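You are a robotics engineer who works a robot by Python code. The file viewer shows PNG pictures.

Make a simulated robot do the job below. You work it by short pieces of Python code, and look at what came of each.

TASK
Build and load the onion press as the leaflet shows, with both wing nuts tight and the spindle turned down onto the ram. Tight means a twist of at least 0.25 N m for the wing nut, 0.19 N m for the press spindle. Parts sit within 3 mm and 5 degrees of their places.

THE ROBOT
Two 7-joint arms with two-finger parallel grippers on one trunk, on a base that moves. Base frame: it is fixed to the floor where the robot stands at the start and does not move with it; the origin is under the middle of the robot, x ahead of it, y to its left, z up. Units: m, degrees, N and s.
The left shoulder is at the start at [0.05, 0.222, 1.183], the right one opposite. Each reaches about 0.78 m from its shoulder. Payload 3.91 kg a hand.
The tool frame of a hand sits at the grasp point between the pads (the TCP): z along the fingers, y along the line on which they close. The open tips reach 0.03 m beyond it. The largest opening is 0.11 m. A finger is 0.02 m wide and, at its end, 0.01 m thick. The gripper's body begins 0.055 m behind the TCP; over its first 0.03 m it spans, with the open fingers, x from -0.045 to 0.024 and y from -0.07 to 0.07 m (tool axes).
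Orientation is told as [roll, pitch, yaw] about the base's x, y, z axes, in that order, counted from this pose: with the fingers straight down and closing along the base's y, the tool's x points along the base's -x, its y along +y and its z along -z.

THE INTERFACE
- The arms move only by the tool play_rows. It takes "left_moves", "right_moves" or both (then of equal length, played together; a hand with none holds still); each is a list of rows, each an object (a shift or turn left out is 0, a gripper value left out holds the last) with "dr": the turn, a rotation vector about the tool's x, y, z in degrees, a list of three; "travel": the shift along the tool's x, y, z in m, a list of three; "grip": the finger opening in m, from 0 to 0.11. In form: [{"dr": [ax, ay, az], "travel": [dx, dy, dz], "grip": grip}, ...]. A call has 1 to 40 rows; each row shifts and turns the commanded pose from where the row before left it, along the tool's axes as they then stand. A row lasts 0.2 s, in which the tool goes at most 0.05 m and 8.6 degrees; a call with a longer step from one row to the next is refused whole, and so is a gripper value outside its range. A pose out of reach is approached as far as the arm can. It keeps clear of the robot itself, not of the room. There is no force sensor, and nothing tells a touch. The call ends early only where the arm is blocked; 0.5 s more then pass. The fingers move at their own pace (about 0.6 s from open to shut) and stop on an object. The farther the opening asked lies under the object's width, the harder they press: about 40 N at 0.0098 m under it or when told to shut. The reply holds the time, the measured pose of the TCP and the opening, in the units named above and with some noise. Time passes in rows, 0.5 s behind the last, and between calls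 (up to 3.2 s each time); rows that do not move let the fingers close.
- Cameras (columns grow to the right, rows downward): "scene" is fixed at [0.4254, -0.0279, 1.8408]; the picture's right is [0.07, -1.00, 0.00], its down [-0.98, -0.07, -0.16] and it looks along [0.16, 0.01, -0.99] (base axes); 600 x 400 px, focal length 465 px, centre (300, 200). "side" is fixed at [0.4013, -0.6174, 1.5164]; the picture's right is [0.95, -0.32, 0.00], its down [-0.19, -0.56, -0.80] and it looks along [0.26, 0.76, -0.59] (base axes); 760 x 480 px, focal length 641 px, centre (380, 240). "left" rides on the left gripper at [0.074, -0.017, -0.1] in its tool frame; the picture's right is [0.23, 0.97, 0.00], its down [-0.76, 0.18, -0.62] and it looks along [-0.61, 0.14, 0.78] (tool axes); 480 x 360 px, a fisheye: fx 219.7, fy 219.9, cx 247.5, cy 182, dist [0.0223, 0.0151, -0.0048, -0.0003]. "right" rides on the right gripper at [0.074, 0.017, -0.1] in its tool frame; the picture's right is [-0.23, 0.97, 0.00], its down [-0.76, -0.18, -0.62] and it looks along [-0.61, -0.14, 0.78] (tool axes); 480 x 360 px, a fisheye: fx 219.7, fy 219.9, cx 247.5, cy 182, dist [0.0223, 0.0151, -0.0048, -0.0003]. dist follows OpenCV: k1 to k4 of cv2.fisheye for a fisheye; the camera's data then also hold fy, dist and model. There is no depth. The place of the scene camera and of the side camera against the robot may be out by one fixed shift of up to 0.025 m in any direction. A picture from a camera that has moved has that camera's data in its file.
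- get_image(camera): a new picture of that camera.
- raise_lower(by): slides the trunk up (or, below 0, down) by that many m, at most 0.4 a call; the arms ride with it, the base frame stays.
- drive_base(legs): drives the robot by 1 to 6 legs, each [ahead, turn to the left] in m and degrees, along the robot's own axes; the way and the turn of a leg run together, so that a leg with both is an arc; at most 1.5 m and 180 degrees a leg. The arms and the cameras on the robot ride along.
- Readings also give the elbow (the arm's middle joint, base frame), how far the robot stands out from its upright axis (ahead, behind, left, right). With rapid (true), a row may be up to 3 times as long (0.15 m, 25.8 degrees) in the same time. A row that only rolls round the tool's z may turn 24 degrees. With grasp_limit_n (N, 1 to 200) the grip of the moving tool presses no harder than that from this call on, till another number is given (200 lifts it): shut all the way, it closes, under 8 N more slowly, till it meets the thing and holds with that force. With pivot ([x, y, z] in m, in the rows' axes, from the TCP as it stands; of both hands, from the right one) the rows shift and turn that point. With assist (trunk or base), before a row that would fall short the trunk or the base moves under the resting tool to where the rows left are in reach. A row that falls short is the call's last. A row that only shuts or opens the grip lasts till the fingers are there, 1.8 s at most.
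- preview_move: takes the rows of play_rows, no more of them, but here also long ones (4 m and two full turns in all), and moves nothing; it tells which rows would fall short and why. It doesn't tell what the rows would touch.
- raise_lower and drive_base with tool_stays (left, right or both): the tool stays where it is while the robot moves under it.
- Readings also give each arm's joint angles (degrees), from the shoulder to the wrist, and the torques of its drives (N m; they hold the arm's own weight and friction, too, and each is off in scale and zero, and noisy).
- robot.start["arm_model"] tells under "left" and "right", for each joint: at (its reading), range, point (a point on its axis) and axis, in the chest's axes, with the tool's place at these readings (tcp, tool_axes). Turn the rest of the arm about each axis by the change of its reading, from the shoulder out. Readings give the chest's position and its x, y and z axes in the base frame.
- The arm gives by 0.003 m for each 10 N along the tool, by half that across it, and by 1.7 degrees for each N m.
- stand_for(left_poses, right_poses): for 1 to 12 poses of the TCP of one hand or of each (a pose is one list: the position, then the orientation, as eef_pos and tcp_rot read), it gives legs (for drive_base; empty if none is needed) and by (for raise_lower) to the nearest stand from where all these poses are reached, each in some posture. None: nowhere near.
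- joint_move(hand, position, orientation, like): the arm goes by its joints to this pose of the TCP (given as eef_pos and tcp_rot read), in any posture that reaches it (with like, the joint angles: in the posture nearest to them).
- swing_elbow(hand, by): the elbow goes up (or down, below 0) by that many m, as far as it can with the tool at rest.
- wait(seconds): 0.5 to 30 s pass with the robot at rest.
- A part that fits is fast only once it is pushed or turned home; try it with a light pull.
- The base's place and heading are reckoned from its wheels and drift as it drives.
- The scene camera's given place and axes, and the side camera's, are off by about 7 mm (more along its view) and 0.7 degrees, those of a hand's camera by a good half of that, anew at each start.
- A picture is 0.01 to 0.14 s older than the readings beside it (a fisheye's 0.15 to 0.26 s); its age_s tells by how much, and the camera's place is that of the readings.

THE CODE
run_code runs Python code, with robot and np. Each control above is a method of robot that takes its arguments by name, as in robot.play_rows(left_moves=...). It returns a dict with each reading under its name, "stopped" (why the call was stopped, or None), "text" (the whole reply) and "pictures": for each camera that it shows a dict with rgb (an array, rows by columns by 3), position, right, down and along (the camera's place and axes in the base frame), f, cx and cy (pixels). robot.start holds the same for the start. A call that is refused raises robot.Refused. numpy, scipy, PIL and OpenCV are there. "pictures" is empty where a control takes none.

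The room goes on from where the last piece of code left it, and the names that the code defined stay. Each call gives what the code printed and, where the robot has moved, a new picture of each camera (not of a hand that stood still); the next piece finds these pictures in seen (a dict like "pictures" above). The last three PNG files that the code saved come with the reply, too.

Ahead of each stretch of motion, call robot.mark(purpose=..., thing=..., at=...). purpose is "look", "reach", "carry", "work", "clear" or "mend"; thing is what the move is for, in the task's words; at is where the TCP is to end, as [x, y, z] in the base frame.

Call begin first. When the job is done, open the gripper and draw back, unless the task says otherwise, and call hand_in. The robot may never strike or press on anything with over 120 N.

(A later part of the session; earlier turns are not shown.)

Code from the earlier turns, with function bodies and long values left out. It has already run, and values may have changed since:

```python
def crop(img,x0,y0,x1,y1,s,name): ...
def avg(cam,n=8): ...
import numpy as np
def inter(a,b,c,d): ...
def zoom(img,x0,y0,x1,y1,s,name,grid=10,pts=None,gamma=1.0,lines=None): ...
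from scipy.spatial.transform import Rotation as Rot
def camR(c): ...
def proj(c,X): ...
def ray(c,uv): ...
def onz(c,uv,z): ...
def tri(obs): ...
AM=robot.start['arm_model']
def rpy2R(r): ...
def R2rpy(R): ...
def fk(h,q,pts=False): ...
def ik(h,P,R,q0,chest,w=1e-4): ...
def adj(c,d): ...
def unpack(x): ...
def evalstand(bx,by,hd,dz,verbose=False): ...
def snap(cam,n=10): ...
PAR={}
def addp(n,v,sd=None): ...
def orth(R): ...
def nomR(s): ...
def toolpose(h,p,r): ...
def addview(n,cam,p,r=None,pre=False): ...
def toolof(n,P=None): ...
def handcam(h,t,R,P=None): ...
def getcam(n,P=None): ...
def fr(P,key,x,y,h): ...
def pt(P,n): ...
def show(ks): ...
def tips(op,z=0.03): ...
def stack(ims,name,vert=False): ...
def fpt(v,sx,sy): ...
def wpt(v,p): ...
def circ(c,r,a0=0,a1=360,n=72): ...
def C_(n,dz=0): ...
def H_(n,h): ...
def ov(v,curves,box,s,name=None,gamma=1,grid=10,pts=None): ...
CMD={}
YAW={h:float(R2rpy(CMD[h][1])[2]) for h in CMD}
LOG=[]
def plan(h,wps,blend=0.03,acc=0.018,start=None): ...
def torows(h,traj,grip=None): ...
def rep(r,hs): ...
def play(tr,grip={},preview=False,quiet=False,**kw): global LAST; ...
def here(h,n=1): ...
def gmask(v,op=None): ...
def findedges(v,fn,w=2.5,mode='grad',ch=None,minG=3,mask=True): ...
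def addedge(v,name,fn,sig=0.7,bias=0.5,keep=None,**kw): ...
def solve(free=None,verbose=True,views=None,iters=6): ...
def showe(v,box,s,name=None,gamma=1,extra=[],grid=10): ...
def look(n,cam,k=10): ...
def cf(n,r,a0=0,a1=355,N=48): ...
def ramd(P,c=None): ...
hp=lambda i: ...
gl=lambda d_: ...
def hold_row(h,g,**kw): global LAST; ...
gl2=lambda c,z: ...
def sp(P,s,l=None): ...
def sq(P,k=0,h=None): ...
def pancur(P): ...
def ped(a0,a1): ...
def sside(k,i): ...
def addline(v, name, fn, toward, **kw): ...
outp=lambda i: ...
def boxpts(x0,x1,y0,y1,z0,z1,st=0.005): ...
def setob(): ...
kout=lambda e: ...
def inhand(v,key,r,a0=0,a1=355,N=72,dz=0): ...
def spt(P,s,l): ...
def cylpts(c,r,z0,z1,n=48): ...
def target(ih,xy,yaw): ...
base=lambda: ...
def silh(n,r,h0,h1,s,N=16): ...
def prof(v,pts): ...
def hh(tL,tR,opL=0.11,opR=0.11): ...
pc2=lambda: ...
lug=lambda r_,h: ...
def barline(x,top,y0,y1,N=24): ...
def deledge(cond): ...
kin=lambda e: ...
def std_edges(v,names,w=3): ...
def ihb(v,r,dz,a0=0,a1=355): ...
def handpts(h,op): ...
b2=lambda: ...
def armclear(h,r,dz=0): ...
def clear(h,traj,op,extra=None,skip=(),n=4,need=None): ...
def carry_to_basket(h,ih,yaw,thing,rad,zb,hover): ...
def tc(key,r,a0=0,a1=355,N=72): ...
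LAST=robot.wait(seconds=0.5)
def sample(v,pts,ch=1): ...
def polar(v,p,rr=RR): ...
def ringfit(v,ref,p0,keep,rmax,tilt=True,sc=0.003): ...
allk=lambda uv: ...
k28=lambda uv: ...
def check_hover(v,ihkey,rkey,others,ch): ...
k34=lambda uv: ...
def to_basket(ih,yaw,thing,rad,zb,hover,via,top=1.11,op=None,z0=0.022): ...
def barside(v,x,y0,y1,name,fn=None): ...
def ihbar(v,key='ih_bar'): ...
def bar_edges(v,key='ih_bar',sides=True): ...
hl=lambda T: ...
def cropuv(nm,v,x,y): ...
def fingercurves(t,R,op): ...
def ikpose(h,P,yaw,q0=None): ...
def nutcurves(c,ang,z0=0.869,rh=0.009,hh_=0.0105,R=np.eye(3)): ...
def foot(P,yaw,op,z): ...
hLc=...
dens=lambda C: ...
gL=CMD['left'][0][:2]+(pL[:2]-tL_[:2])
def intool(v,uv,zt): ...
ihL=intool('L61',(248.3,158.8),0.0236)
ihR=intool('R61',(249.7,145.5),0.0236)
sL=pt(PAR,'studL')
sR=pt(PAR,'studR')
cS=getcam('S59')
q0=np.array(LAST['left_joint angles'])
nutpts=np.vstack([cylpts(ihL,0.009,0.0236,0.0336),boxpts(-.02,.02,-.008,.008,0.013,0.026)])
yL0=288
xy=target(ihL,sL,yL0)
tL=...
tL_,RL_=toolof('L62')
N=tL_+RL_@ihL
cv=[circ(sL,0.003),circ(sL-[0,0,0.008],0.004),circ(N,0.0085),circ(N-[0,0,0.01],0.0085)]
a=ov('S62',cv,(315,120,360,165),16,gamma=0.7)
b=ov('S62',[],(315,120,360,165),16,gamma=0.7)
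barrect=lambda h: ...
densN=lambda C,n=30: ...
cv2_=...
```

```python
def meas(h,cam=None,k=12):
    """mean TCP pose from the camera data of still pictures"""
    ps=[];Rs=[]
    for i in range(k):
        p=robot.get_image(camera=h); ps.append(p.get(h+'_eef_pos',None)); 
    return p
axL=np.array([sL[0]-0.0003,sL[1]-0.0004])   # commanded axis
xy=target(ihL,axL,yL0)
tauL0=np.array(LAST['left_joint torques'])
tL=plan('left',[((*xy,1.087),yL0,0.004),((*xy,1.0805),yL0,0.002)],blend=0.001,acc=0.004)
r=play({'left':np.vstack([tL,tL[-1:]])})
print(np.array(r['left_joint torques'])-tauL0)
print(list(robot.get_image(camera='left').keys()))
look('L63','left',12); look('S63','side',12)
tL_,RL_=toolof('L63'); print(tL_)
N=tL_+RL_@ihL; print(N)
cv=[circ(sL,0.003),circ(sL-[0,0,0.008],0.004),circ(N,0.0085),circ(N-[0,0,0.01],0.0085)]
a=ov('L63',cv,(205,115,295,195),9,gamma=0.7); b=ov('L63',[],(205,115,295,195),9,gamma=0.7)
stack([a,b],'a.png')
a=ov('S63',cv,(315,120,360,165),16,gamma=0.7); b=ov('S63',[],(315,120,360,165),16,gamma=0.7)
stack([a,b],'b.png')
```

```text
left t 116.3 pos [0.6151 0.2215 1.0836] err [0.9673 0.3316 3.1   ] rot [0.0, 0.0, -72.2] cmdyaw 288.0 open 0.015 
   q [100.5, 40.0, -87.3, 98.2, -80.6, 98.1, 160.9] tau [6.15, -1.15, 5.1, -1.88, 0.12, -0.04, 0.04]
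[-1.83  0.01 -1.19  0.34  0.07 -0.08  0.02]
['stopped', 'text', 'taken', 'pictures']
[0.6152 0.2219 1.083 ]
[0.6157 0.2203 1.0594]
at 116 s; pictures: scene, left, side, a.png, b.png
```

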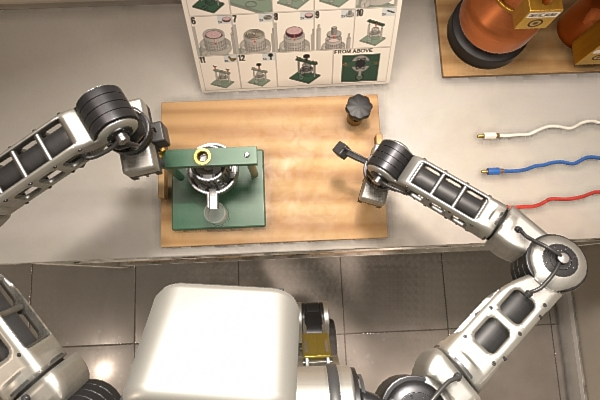

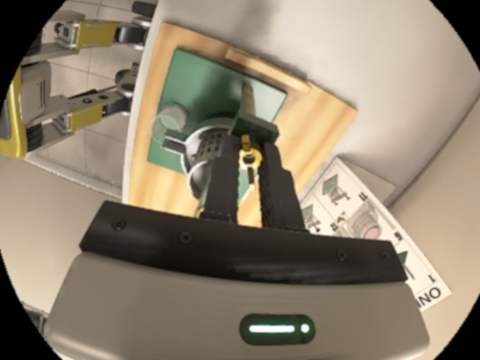

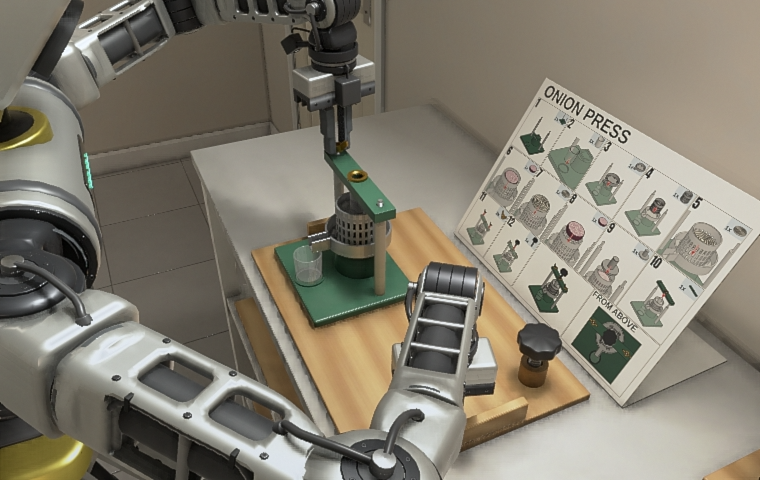

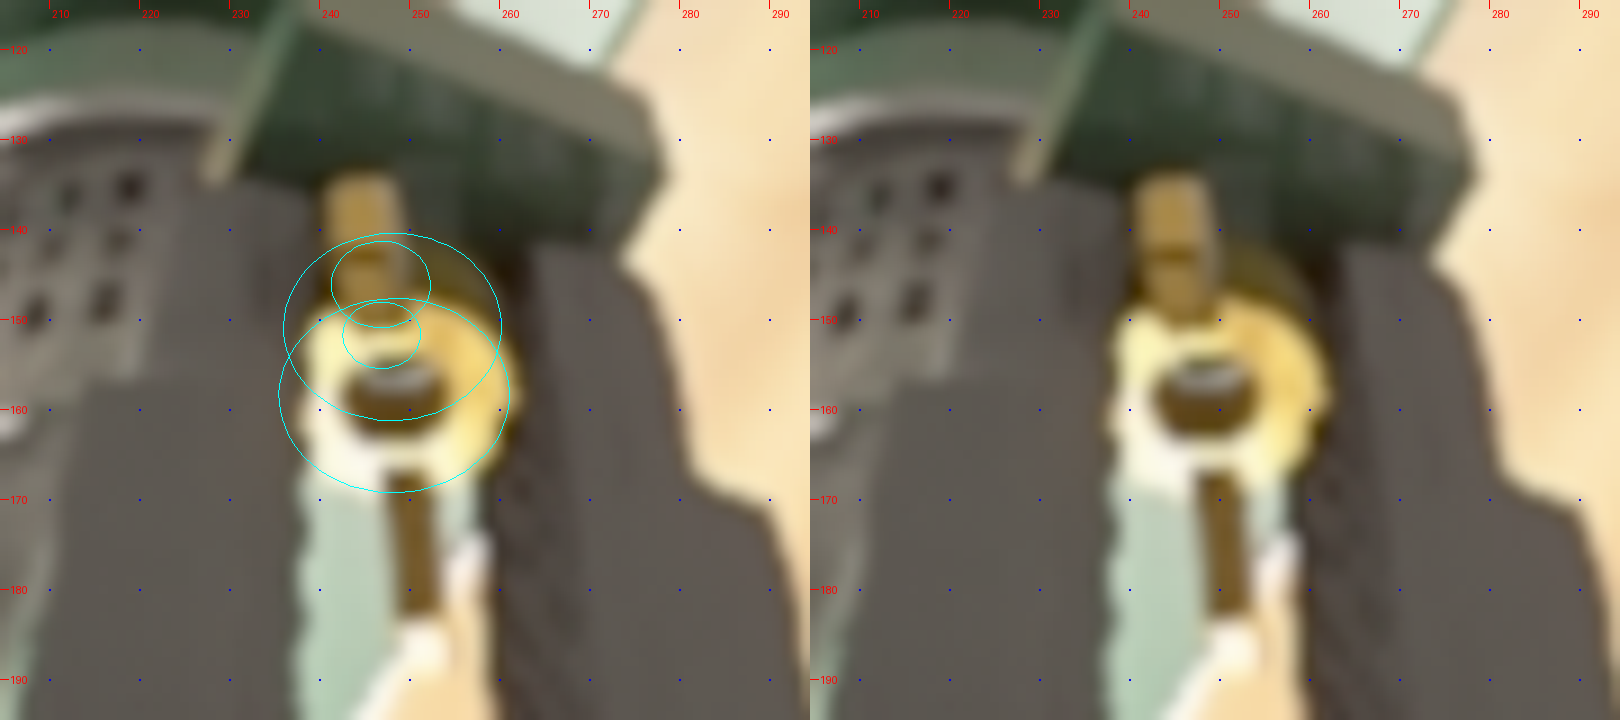

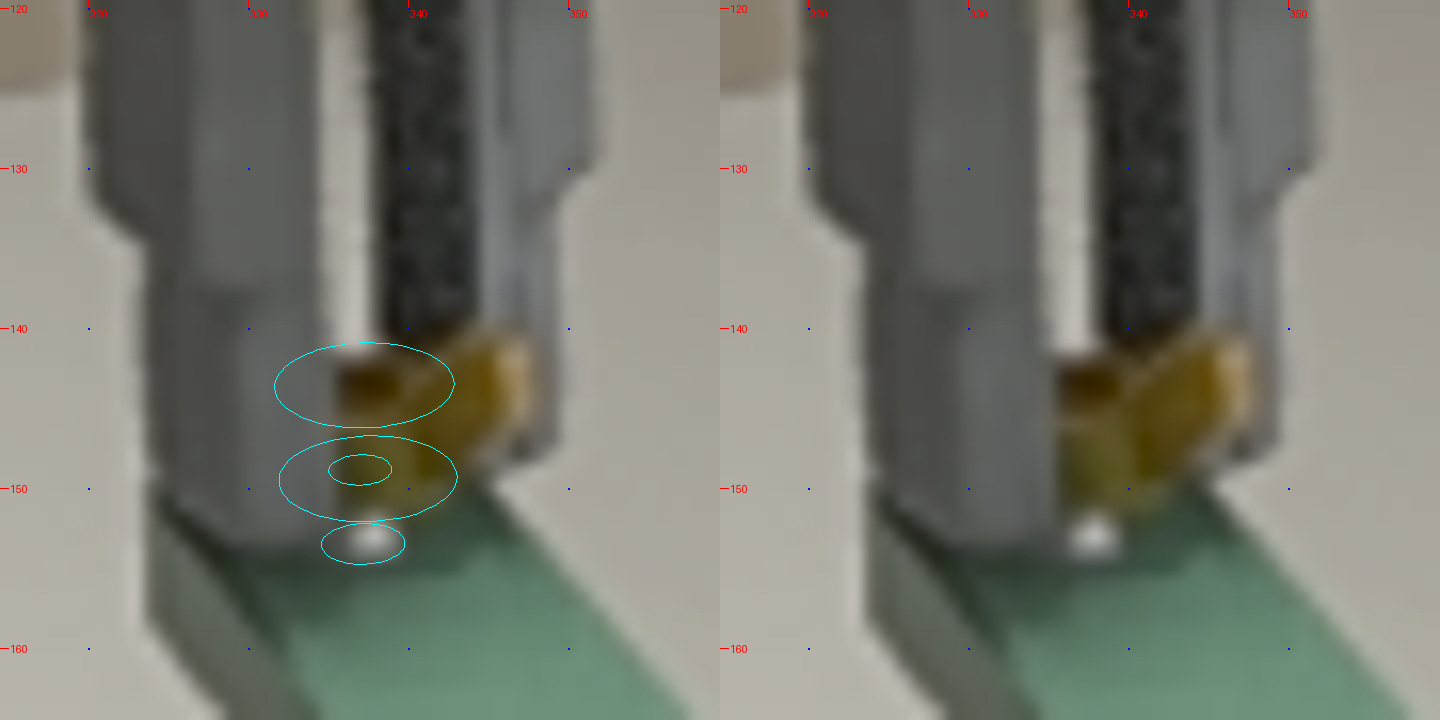

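```python
def screwtraj(h,ih,ax,y1,z1,step=8.2):
    y0=YAW[h]; z0=CMD[h][0][2]; n=int(np.ceil(abs(y1-y0)/step)); s=np.linspace(0,1,n+1)[1:]
    return np.array([np.r_[target(ih,ax,y0+(y1-y0)*k),z0+(z1-z0)*k,0,0,y0+(y1-y0)*k] for k in s])
def state(h,v,ih):
    t,R=toolof(v); print(v,'tool',t,'yaw',round(R2rpy(R)[2],2),'part',t+R@ih)
robot.mark(purpose='work',thing='wing nut (left)',at=[sL[0],sL[1],1.08])
axL=np.array([sL[0]-0.0007,sL[1]-0.0004])
r=play({'left':screwtraj('left',ihL,axL,168,1.0805)})
print(np.array(r['left_joint torques'])-tauL0)
look('L64','left',12); look('S64','side',12); state('left','L64',ihL)
def nutview(hv,sv,ih,s,name='a.png'):
    t,R=toolof(hv); N=t+R@ih
    cv=[circ(s,0.003),circ(s-[0,0,0.008],0.004),circ(N,0.0085),circ(N-[0,0,0.01],0.0085)]
    u,w=proj(getcam(sv),s)[0].round().astype(int)
    stack([ov(hv,cv,(210,112,290,192),6,gamma=0.7),ov(hv,[],(210,112,290,192),6,gamma=0.7),ov(sv,cv,(u-20,w-24,u+20,w+16),12,gamma=0.7),ov(sv,[],(u-20,w-24,u+20,w+16),12,gamma=0.7)],name)
nutview('L64','S64',ihL,sL)
```

```text
left t 119.7 pos [0.6153 0.2192 1.0819] err [-0.4068  0.0256  1.4   ] rot [0.0, 0.0, 168.2] cmdyaw 168.0 open 0.015 
   q [96.3, 39.4, -82.2, 98.0, -83.4, 101.0, 41.8] tau [6.95, -1.6, 5.84, -0.56, 0.11, -0.36, -0.01]
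[-1.03 -0.44 -0.45  1.66  0.06 -0.4  -0.03]
L64 tool [0.6168 0.2191 1.0821] yaw 168.2 part [0.6152 0.2195 1.0585]
at 120 s; pictures: scene, left, side, a.png
```

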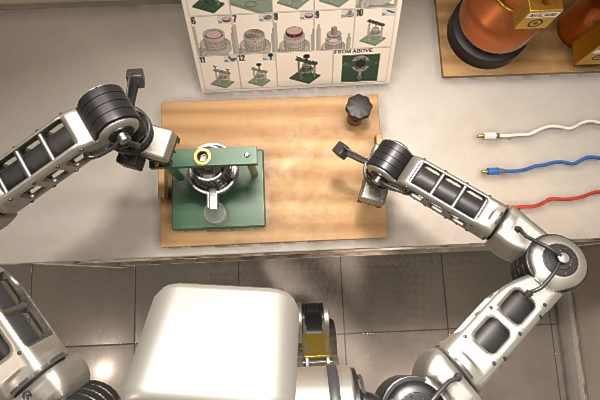

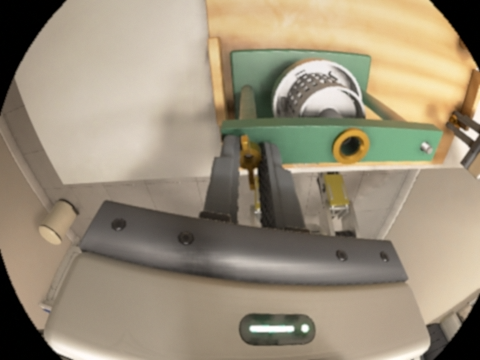

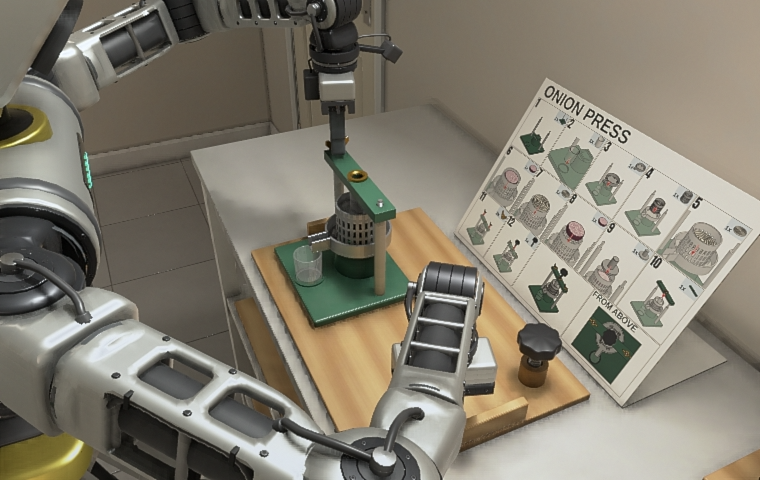

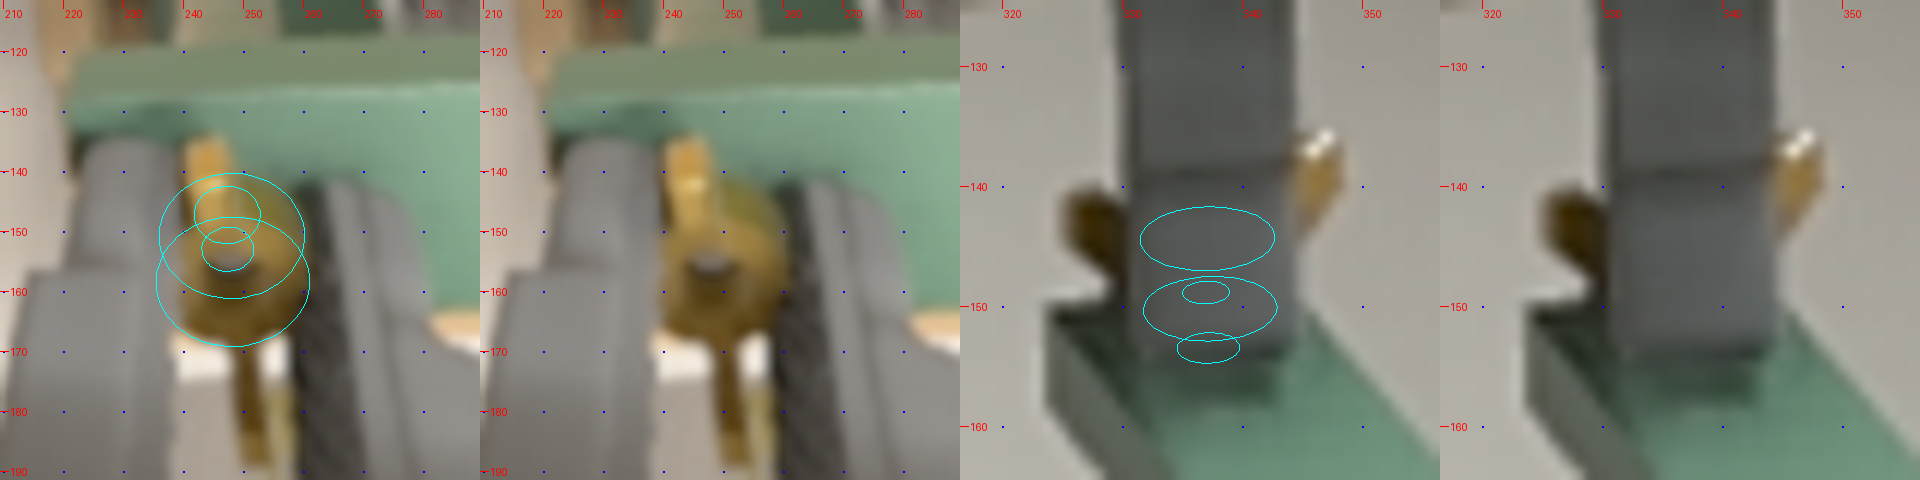

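```python
axL=np.array([sL[0]-0.0005,sL[1]-0.0001])
r=play({'left':screwtraj('left',ihL,axL,-32,1.079)})
print(np.array(r['left_joint torques'])-tauL0)
look('L65','left',12); look('S65','side',12); state('left','L65',ihL)
nutview('L65','S65',ihL,sL)
```

```text
left t 125.0 pos [0.6142 0.2214 1.0815] err [1.1782 0.5626 2.5   ] rot [-0.2, -0.4, -31.9] cmdyaw -32.0 open 0.0149 
   q [92.8, 39.4, -77.1, 98.6, -85.5, 103.8, -157.8] tau [5.63, -1.13, 4.93, 0.05, 0.55, 0.24, -0.01]
[-2.35  0.03 -1.36  2.27  0.5   0.2  -0.03]
L65 tool [0.6137 0.2217 1.0815] yaw -31.79 part [0.6152 0.2206 1.058 ]
at 125 s; pictures: scene, left, side, a.png
```

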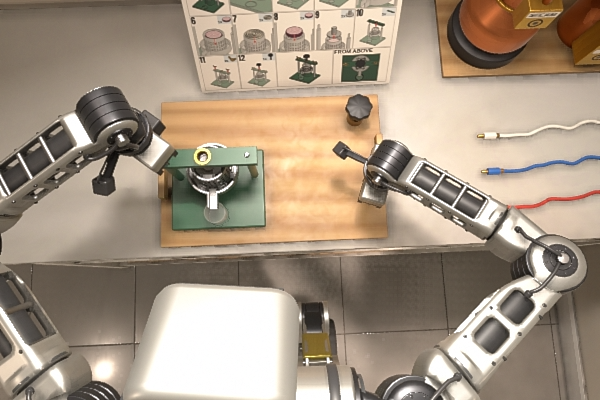

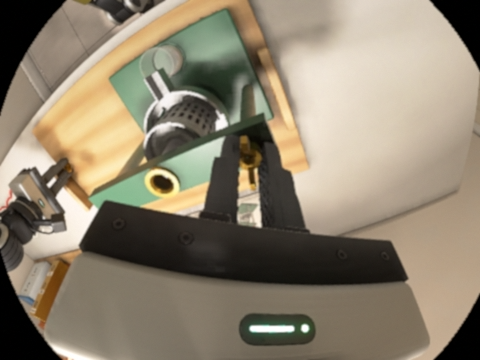

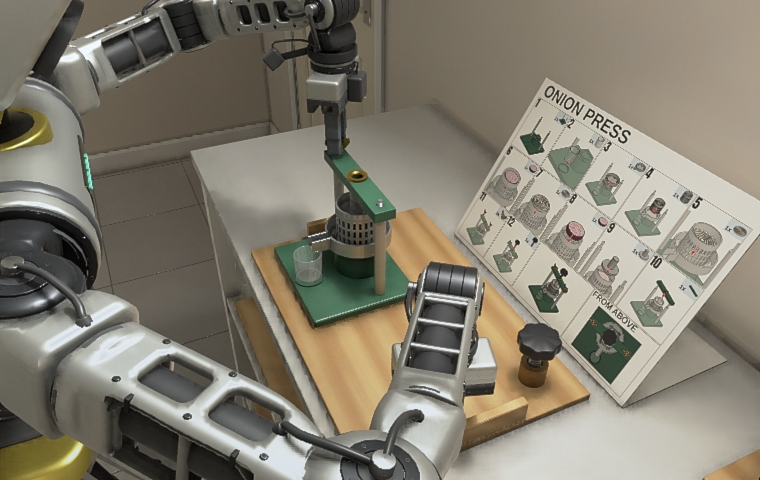

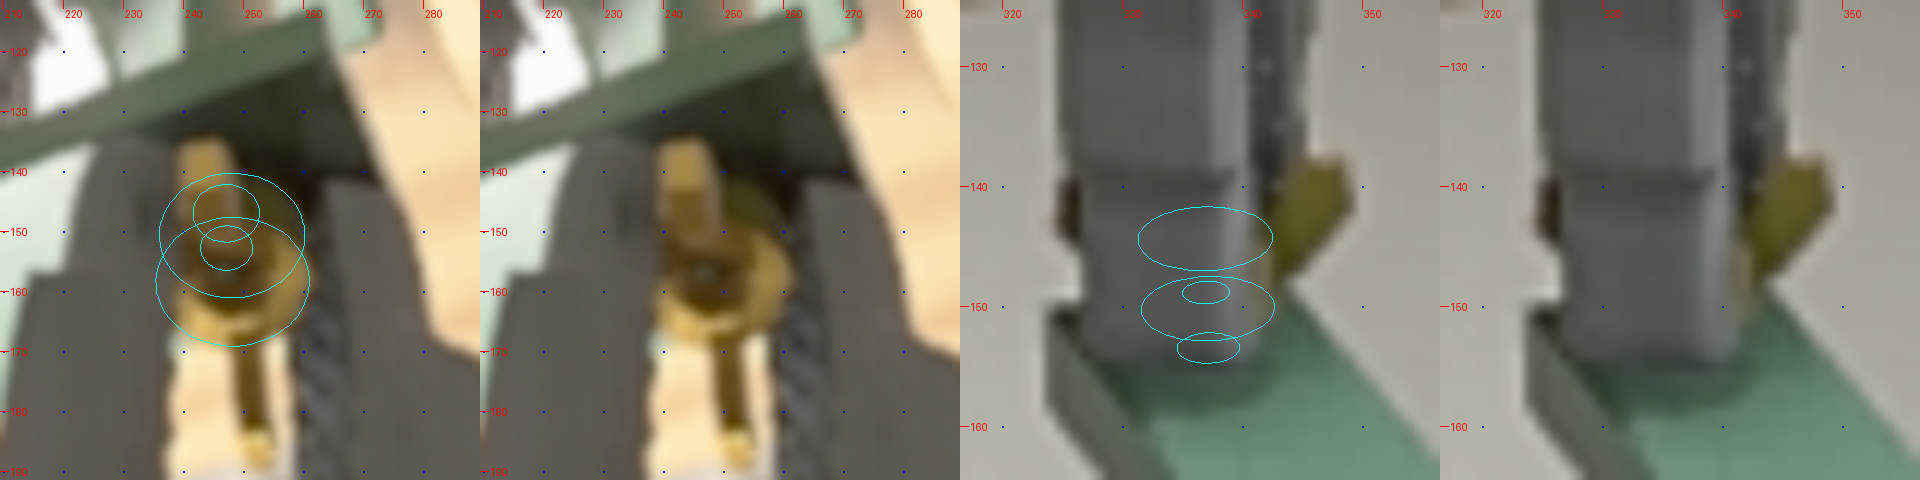

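```python
P=CMD['left'][0].copy(); P[2]=1.0845; P[0]+=0.0007; P[1]+=0.0003
r=play({'left':np.array([np.r_[P,0,0,YAW['left']]]*2)})
print(np.array(r['left_joint torques'])-tauL0)
look('L66','left',12); state('left','L66',ihL)
```

```text
left t 125.4 pos [0.6144 0.2214 1.0816] err [ 0.6782  0.2626 -2.9   ] rot [-0.3, 0.1, -31.9] cmdyaw -32.0 open 0.015 
   q [92.9, 39.2, -77.1, 98.2, -85.2, 104.1, -158.0] tau [9.34, -0.87, 7.03, -1.47, 0.32, 0.23, 0.03]
[1.36 0.29 0.74 0.75 0.27 0.19 0.01]
L66 tool [0.6142 0.2213 1.0817] yaw -31.9 part [0.6155 0.2202 1.0581]
at 125 s; pictures: scene, side
```

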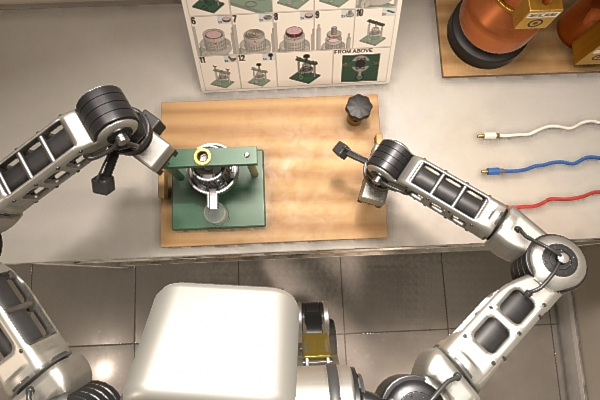

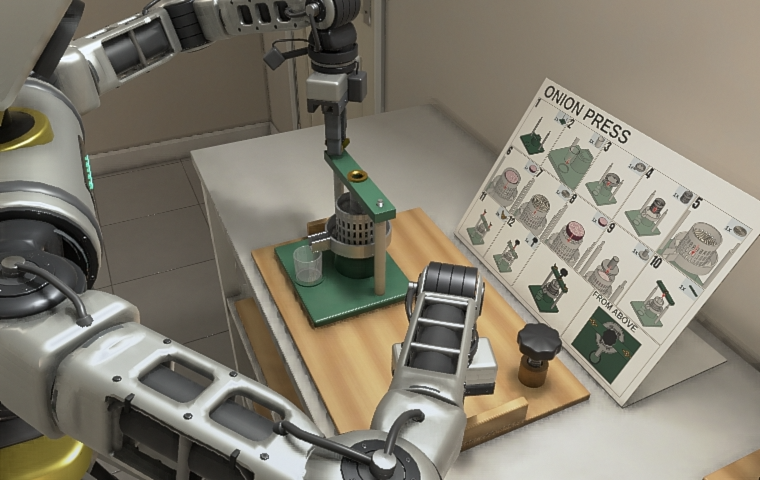

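```python
def rollrows(d,mx=24.0,ramp=True):
    """yaw change d as pure roll rows"""
    if abs(d)<=mx*0.5: w=[1.]
    else:
        n=1
        while True:
            w=[0.5]+[1.]*(n-1)+[0.5] if ramp else [1.]*n
            if abs(d)/sum(w)<=mx: break
            n+=1
    w=np.array(w)/sum(w); return [{'dr':[0.,0.,float(-d*k)]} for k in w]
def rows_do(h,rows,quiet=False,**kw):
    global LAST
    P,R=CMD[h]; P=P.copy(); y=YAW[h]
    for k in rows:
        P=P+R@np.array(k.get('travel',[0,0,0.])); dr=np.array(k.get('dr',[0,0,0.])); R=R@Rot.from_rotvec(dr,degrees=True).as_matrix(); y-=dr[2]
    r=robot.play_rows(**{h+'_moves':rows},**kw); LAST=r; CMD[h]=[P,R]; YAW[h]=float(y)
    LOG.append((r,{k:(CMD[k][0].copy(),CMD[k][1].copy()) for k in CMD}))
    if not quiet or r['stopped']: rep(r,[h])
    return r
def shiftrow(h,P,g=None):
    d={'travel':[float(x) for x in CMD[h][1].T@(np.array(P)-CMD[h][0])]}
    if g is not None: d['grip']=float(g)
    return d
axL=np.array([0.6148,0.2201])
rows=[shiftrow('left',[*CMD['left'][0][:2],1.0815],0.048),{},{'travel':[float(x) for x in CMD['left'][1].T@np.r_[axL-CMD['left'][0][:2],0.0005*0]]}]+rollrows(225)
r=rows_do('left',rows)
look('L67','left',12); look('S67','side',12); state('left','L67',np.zeros(3))
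z0=1.048
cv=nutcurves(sL,-12,z0,rh=0.0085,hh_=0.010)
u,w=proj(getcam('S67'),sL)[0].round().astype(int)
stack([ov('L67',cv,(210,112,290,192),6,gamma=0.7),ov('L67',[],(210,112,290,192),6,gamma=0.7),ov('S67',cv,(u-20,w-24,u+20,w+16),12,gamma=0.7),ov('S67',[],(u-20,w-24,u+20,w+16),12,gamma=0.7)],'a.png')
```

```text
left t 128.7 pos [0.6141 0.2197 1.0782] err [-0.7 -0.4 -3.3] rot [0.3, -0.2, -166.7] cmdyaw 193.0 open 0.0477 
   q [101.3, 40.0, -89.2, 98.4, -79.9, 96.6, 66.2] tau [8.36, -0.11, 6.49, -2.28, 0.01, 0.01, 0.01]
L67 tool [0.6149 0.2191 1.0791] yaw -166.72 part [0.6149 0.2191 1.0791]
at 129 s; pictures: scene, left, side, a.png
```

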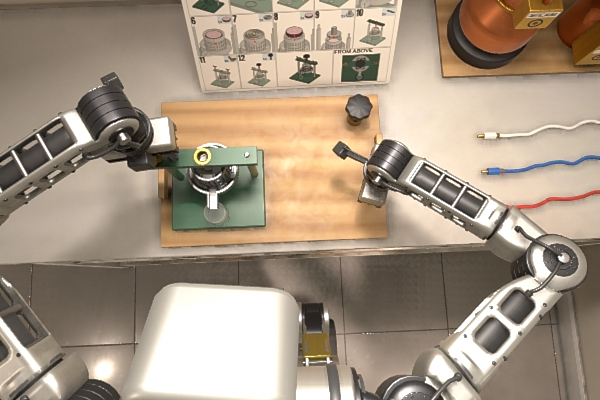

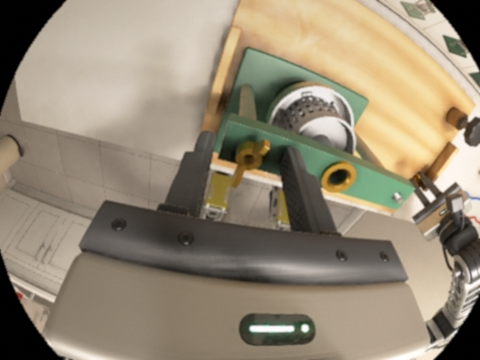

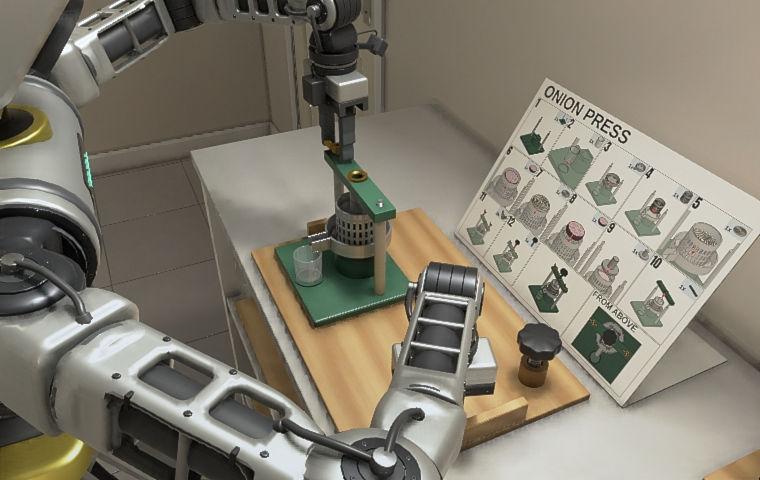

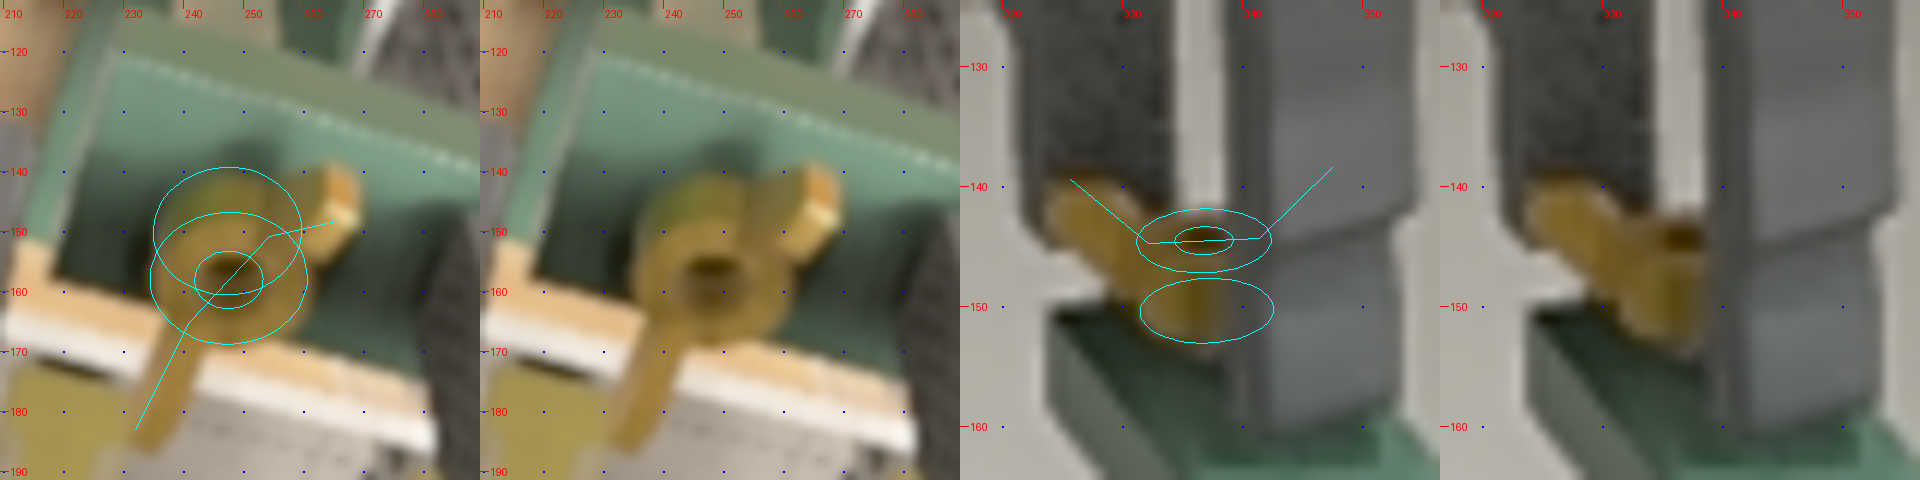

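```python
for r_,c_ in LOG[-12:]:
    print(r_['time_s'],'chest',r_['chest position'],'L',np.round((np.array(r_['left_eef_pos'])-c_['left'][0])*1000,1),'R',np.round((np.array(r_['right_eef_pos'])-c_['right'][0])*1000,1),r_['left_joint torques'][:3],r_['right_joint torques'][:3])
print(LAST['text'])
print(LOG[-2][0]['text'][:600])
```

```text
100.6 chest [0.1846, 0.0113, 1.1872] L [-0.3 -1.5  0.2] R [0.6 0.3 0.5] [8.42, -1.22, 6.23] [16.45, 1.32, 6.91]
101.8 chest [0.1842, 0.0112, 1.1873] L [-0.6 -1.6  0.5] R [0.3 1.2 2. ] [7.78, -0.92, 6.06] [14.82, 0.87, 6.0]
102.4 chest [0.1842, 0.0112, 1.1873] L [-0.7 -1.7  0.3] R [ 0.9  0.5 -1.1] [7.96, -0.44, 6.41] [14.1, 1.36, 5.58]
108.0 chest [0.1855, 0.0109, 1.1915] L [-0.7 -0.2 -0.3] R [-0.2  0.9 -0.4] [9.49, -0.42, 6.21] [11.34, 0.51, 6.16]
109.4 chest [0.1855, 0.0109, 1.1915] L [ 0.1 -1.  -0.1] R [ 0.2  1.  -0.7] [9.53, -0.03, 6.28] [11.72, 1.08, 5.36]
110.5 chest [0.1856, 0.0109, 1.1915] L [ 0.2 -0.9 -0.3] R [ 0.1  1.6 -0.9] [9.79, 0.41, 6.08] [11.91, 1.0, 6.27]
114.9 chest [0.1849, 0.0108, 1.1841] L [0.3 0.1 0. ] R [ 0.2  1.6 -0.9] [7.98, -1.16, 6.29] [11.76, 0.72, 5.77]
116.3 chest [0.1839, 0.0104, 1.1841] L [1.  0.3 3.1] R [-0.1  1.4 -0.7] [6.15, -1.15, 5.1] [11.09, 0.35, 5.72]
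119.7 chest [0.1839, 0.011, 1.1856] L [-0.4  0.   1.4] R [-0.   1.8 -0.7] [6.95, -1.6, 5.84] [11.47, 0.44, 6.03]
125.0 chest [0.1847, 0.0105, 1.1824] L [1.2 0.6 2.5] R [-0.   1.5 -0.8] [5.63, -1.13, 4.93] [11.56, 0.99, 6.06]
125.4 chest [0.1851, 0.0107, 1.1821] L [ 0.7  0.3 -2.9] R [ 0.2  1.6 -0.9] [9.34, -0.87, 7.03] [11.87, 1.32, 5.98]
128.7 chest [0.1846, 0.0097, 1.1859] L [-0.7 -0.4 -3.3] R [ 0.1  1.6 -0.9] [8.36, -0.11, 6.49] [11.44, 0.38, 5.96]
time_s: 128.7
left_eef_pos: [0.6141, 0.2197, 1.0782]
left_tcp_rot: [0.3, -0.2, -166.7]
left_opening: 0.0477
left_joint angles: [101.3, 40.0, -89.2, 98.4, -79.9, 96.6, 66.2]
left_joint torques: [8.36, -0.11, 6.49, -2.28, 0.01, 0.01, 0.01]
left_elbow: [0.4285, 0.4379, 1.2325]
right_eef_pos: [0.6282, -0.1802, 0.9023]
right_tcp_rot: [-0.1, 0.2, -102.1]
right_opening: 0.0149
right_joint angles: [79.3, 54.3, -94.3, 106.7, -99.7, 79.3, -18.2]
right_joint torques: [11.44, 0.38, 5.96, 0.89, 0.09, -0.12, 0.01]
right_elbow: [0.4656, -0.4118, 1.1495]
left joints allow a turn about the tool's z of: [230.0, -110.0]
trunk travel left (down, up): [-0.427, 0.056]
robot x, y, heading: [0.1811, 0.0113, 6.3]
stands out: [0.548, 0.293, 0.459, 0.516]
chest position: [0.1846, 0.0097, 1.1859]
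chest axes: [[0.9945, 0.1051, 0.0], [-0.1051, 0.9945, 0.0], [0.0, 0.0, 1.0]]
time_s: 125.4
left_eef_pos: [0.6144, 0.2214, 1.0816]
left_tcp_rot: [-0.3, 0.1, -31.9]
left_opening: 0.015
left_joint angles: [92.9, 39.2, -77.1, 98.2, -85.2, 104.1, -158.0]
left_joint torques: [9.34, -0.87, 7.03, -1.47, 0.32, 0.23, 0.03]
left_elbow: [0.4343, 0.4349, 1.1985]
right_eef_pos: [0.6283, -0.1802, 0.9023]
right_tcp_rot: [-0.1, 0.2, -102.1]
right_opening: 0.0149
right_joint angles: [79.6, 54.4, -94.1, 106.9, -99.4, 79.7, -18.2]
right_joint torques: [11.87, 1.32, 5.98, 1.02, 0.12, -0.12, 0.0]
right_elbow: [0.4669, -0.4158, 1.148]
left joints allow a turn about the tool's z of: [10.0, -3
at 129 s; pictures: none, as the robot has not moved
```

```python
r=rows_do('left',[shiftrow('left',CMD['left'][0]+[0.0003,0.0005,0.002]),{'grip':0.008}])
look('L68','left',8); state('left','L68',np.zeros(3))
r=rows_do('left',rollrows(-231))
look('L69','left',12); look('S69','side',12); state('left','L69',np.zeros(3))
def nutview2(hv,sv,s,ang,z0,name='a.png'):
    cv=nutcurves(s,ang,z0,rh=0.0085,hh_=0.010)
    u,w=proj(getcam(sv),s)[0].round().astype(int)
    return stack([ov(hv,cv,(210,112,290,192),6,gamma=0.7),ov(hv,[],(210,112,290,192),6,gamma=0.7),ov(sv,cv,(u-20,w-24,u+20,w+16),12,gamma=0.7),ov(sv,[],(u-20,w-24,u+20,w+16),12,gamma=0.7)],name)
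nutview2('L69','S69',sL,-12-231,1.0465)
```

```text
left t 129.4 pos [0.6146 0.2196 1.082 ] err [-0.5 -1.  -1.5] rot [0.2, -0.3, -166.8] cmdyaw 193.0 open 0.0147 
   q [101.5, 39.8, -89.1, 97.9, -79.8, 96.8, 65.9] tau [7.93, -1.25, 6.58, -1.83, 0.07, -0.19, 0.03]
L68 tool [0.616  0.2199 1.0815] yaw -166.83 part [0.616  0.2199 1.0815]
left t 132.0 pos [0.6143 0.2206 1.082 ] err [-0.8  0.  -1.5] rot [-0.2, 0.5, -38.2] cmdyaw -38.0 open 0.0148 
   q [95.0, 39.3, -80.3, 98.0, -83.9, 102.5, -164.6] tau [8.79, -0.28, 7.09, -2.53, -0.44, -0.24, 0.04]
L69 tool [0.614  0.2215 1.0818] yaw -38.23 part [0.614  0.2215 1.0818]
at 132 s; pictures: scene, left, side, a.png
```

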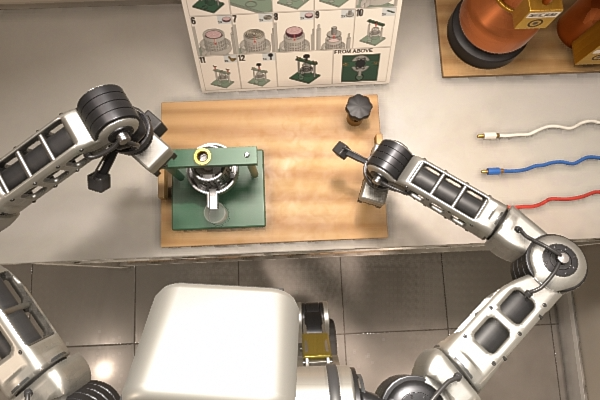

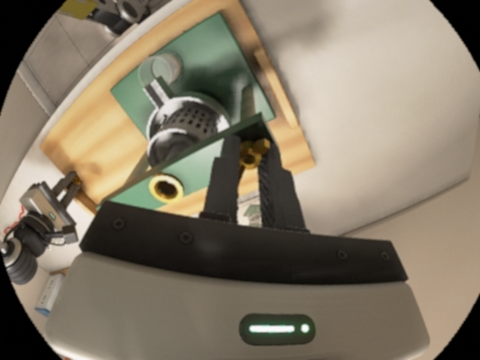

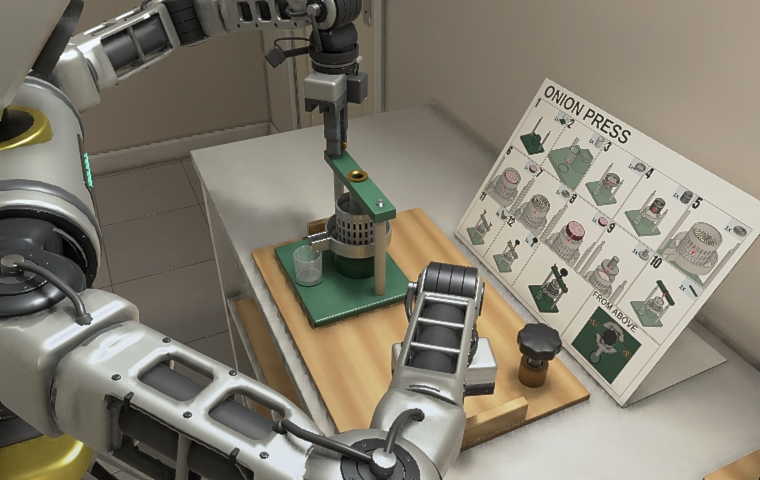

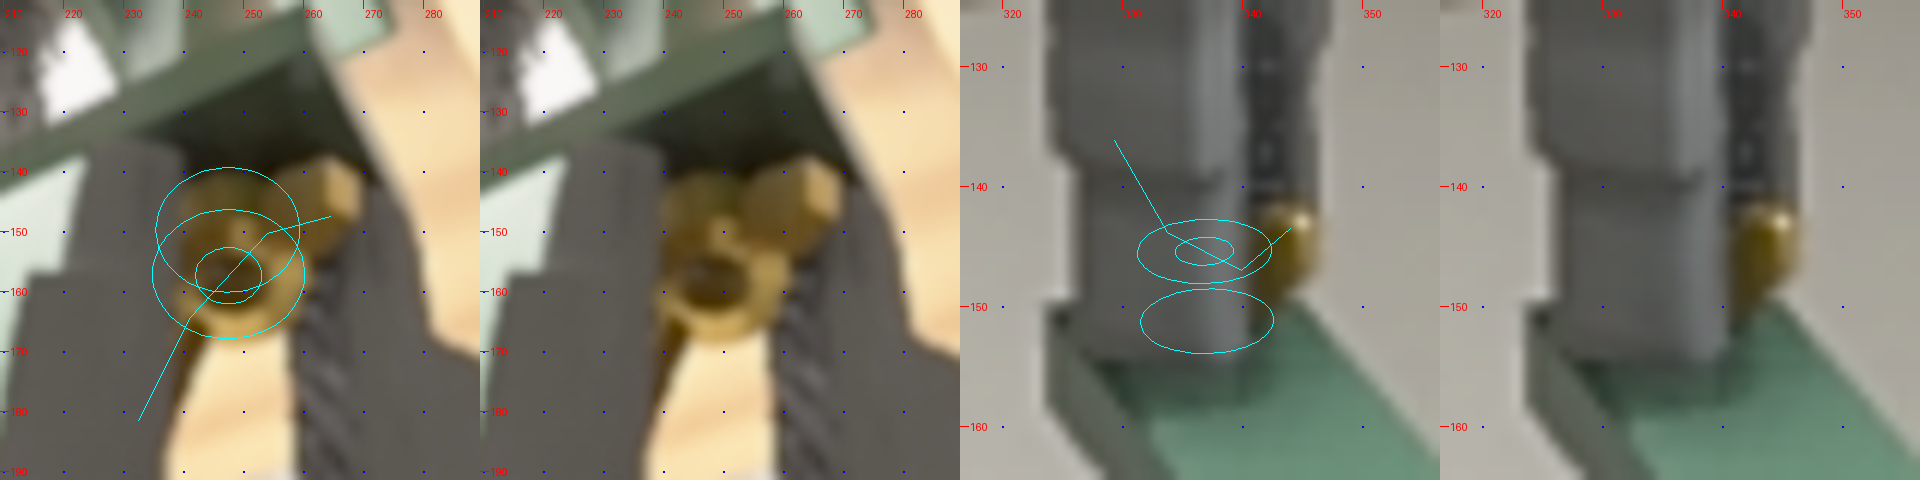

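```python
def jac(h,q):
    m=AM[h]; R=np.eye(3); t=np.zeros(3); A=[];Pp=[];Rs=[]
    for i in range(7):
        a=np.array(m['axis'][i]); a=a/np.linalg.norm(a); p=np.array(m['point'][i])
        A.append(R@a); Pp.append(R@p+t)
        Ri=Rot.from_rotvec(a*np.radians(q[i]-m['at'][i])).as_matrix()
        t=t+R@(p-Ri@p); R=R@Ri; Rs.append((R.copy(),t.copy()))
    P=R@np.array(m['tcp'])+t
    J=np.array([np.cross(A[i],P-Pp[i]) for i in range(7)])
    return J,np.array(A),np.array(Pp),Rs
def greg(h,q):
    J,A,Pp,Rs=jac(h,q); Y=np.zeros((7,28)); g=np.array([0,0,9.81])
    for k in range(7):
        R,t=Rs[k]; pk=R@np.array(AM[h]['point'][k])+t
        for j in range(k+1):
            Y[j,4*k]=A[j]@np.cross(pk-Pp[j],g)
            for c in range(3): Y[j,4*k+1+c]=A[j]@np.cross(R[:,c]*0.1,g)
    return np.hstack([Y,np.eye(7)])
GM={}
for h in('left','right'):
    D=[(r_['time_s'],np.array(r_[h+'_joint angles']),np.array(r_[h+'_joint torques'])) for r_,c_ in LOG if h+'_joint torques' in r_]
    Y=np.array([greg(h,q) for _,q,_ in D]); T=np.array([t for _,_,t in D]); sg=np.array([.35,.35,.3,.3,.06,.06,.04]); w=np.ones(len(D))
    for it in range(8):
        Aw=(Y/sg[None,:,None]*w[:,None,None]).reshape(-1,35); bw=(T/sg*w[:,None]).ravel()
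        x=np.linalg.solve(Aw.T@Aw+np.eye(35)*0.3,Aw.T@bw); res=T-Y@x; w=1/np.sqrt(1+((res/sg)**2).mean(1))**2
    GM[h]=x; print(h,len(D),np.median(np.abs(res),0).round(2))
def wrench(h,r):
    q=np.array(r[h+'_joint angles']); J,A,_,_=jac(h,q); res=np.array(r[h+'_joint torques'])-greg(h,q)@GM[h]; sg=np.array([.4,.4,.35,.35,.06,.06,.04])
    M=np.hstack([J,A[:,2:3]])/sg[:,None]; F=-np.linalg.lstsq(M,res/sg,rcond=None)[0]; Rc=np.array(r['chest axes']).T
    return np.r_[Rc@F[:3],F[3]]
print(jac('left',np.array(LAST['left_joint angles']))[0].round(2))
for r_,c_ in LOG[-16:]:
    print(r_['time_s'],'L',r_['left_eef_pos'][2],np.round((np.array(r_['left_eef_pos'])-c_['left'][0])*1000,1),wrench('left',r_).round(2),'R',np.round((np.array(r_['right_eef_pos'])-c_['right'][0])*1000,1),wrench('right',r_).round(2))
ims=[ov(v,[],(215,120,285,190),7,gamma=0.6) for v in('L67','L68','L69')]; stack(ims,'a.png')
```

```text
left 69 [0.18 0.25 0.14 0.17 0.02 0.02 0.02]
right 69 [0.23 0.22 0.14 0.16 0.02 0.03 0.03]
[[ 0.1   0.    0.4 ]
 [ 0.06  0.39  0.01]
 [ 0.06 -0.11  0.3 ]
 [-0.21 -0.13 -0.02]
 [-0.16 -0.09  0.  ]
 [-0.1   0.16  0.  ]
 [ 0.   -0.   -0.  ]]
96.1 L 1.1052 [ 0.3 -1.4  0.2] [-0.23 -0.05  0.09 -0.02] R [ 0.2  0.3 -1.6] [ 0.83  0.26 -1.58  0.02]
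99.4 L 1.1051 [ 0.6 -1.3  0.1] [ 0.03 -0.18  0.03  0.  ] R [-0.2  0.7 -0.7] [ 0.    0.03 -5.61 -0.  ]
100.6 L 1.1052 [-0.3 -1.5  0.2] [ 0.15 -0.01 -0.55  0.  ] R [0.6 0.3 0.5] [ 0.14  0.12 -5.19  0.06]
101.8 L 1.1055 [-0.6 -1.6  0.5] [-0.2   0.2   0.71 -0.02] R [0.3 1.2 2. ] [-0.81  0.2  -1.24 -0.05]
102.4 L 1.1053 [-0.7 -1.7  0.3] [ 0.09  0.03 -0.1  -0.  ] R [ 0.9  0.5 -1.1] [-0.04 -0.09  0.41  0.05]
108.0 L 0.9397 [-0.7 -0.2 -0.3] [0.05 0.24 0.07 0.05] R [-0.2  0.9 -0.4] [ 0.07 -0.09  0.21 -0.01]
109.4 L 0.9031 [ 0.1 -1.  -0.1] [-0.25  0.07 -0.12 -0.02] R [ 0.2  1.  -0.7] [ 0.12 -0.36  0.56  0.06]
110.5 L 0.9029 [ 0.2 -0.9 -0.3] [ 0.54 -0.21 -0.8  -0.02] R [ 0.1  1.6 -0.9] [ 0.1  -0.01 -1.13  0.05]
114.9 L 1.0905 [0.3 0.1 0. ] [ 0.22  0.06 -0.12  0.03] R [ 0.2  1.6 -0.9] [-0.04 -0.01  0.04  0.05]
116.3 L 1.0836 [1.  0.3 3.1] [0.3  0.59 4.24 0.01] R [-0.1  1.4 -0.7] [-0.22 -0.2   1.23  0.02]
119.7 L 1.0819 [-0.4  0.   1.4] [-0.1   1.73  2.72  0.07] R [-0.   1.8 -0.7] [ 0.27 -0.15 -0.17  0.  ]
125.0 L 1.0815 [1.2 0.6 2.5] [3.01 0.69 4.44 0.07] R [-0.   1.5 -0.8] [ 0.16  0.27 -0.33 -0.04]
125.4 L 1.0816 [ 0.7  0.3 -2.9] [ 1.84 -0.12 -3.74  0.02] R [ 0.2  1.6 -0.9] [-0.15  0.01 -0.43  0.  ]
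128.7 L 1.0782 [-0.7 -0.4 -3.3] [ 0.44 -0.34 -0.87  0.03] R [ 0.1  1.6 -0.9] [-0.29 -0.15  0.41  0.  ]
129.4 L 1.082 [-0.5 -1.  -1.5] [0.13 0.92 0.07 0.02] R [ 0.1  1.7 -0.9] [ 0.07  0.06 -0.05  0.02]
132.0 L 1.082 [-0.8  0.  -1.5] [-2.93 -0.51 -1.82  0.01] R [-0.   1.6 -0.9] [-0.01  0.06  0.23 -0.04]
at 132 s; pictures: a.png
```

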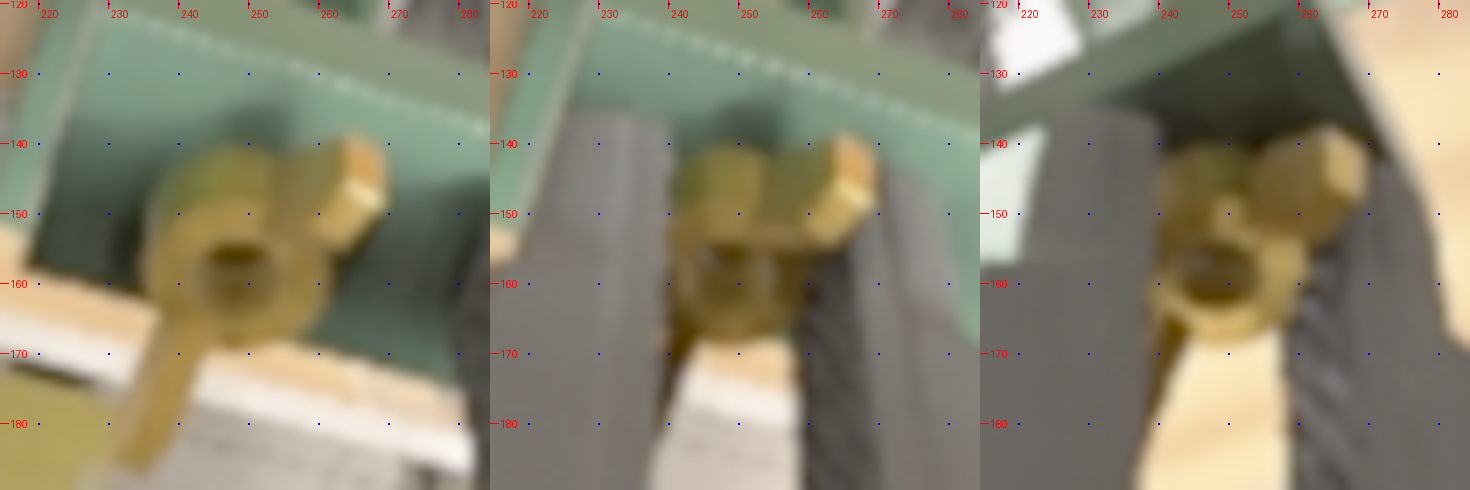

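```python
r=rows_do('left',[{'grip':0.048}]+[shiftrow('left',CMD['left'][0]+[0,0,-0.002])]+rollrows(328)); print(wrench('left',r))
look('L70','left',12); look('S70','side',16); state('left','L70',np.zeros(3))
nutview2('L70','S70',sL,-243,1.047)
u,w=337,149
stack([ov(v,nutcurves(sL,a_,1.048,rh=0.0085,hh_=0.010),(u-17,w-17,u+17,w+12),18,gamma=0.7) for v,a_ in(('S67',-12),('S70',-243))]+[ov('S70',[],(u-17,w-17,u+17,w+12),18,gamma=0.7)],'b.png')
```

```text
left t 136.1 pos [0.6156 0.2201 1.0795] err [ 0.5 -0.5 -2. ] rot [-0.4, 0.0, -69.7] cmdyaw 290.0 open 0.048 
   q [105.5, 39.8, -94.8, 97.9, -77.1, 93.6, 162.3] tau [7.97, -1.26, 6.35, -2.14, 0.15, 0.12, 0.03]
[ 0.911   0.0744 -0.2755  0.0203]
L70 tool [0.6156 0.2214 1.0797] yaw -69.72 part [0.6156 0.2214 1.0797]
at 136 s; pictures: scene, left, side, a.png, b.png
```

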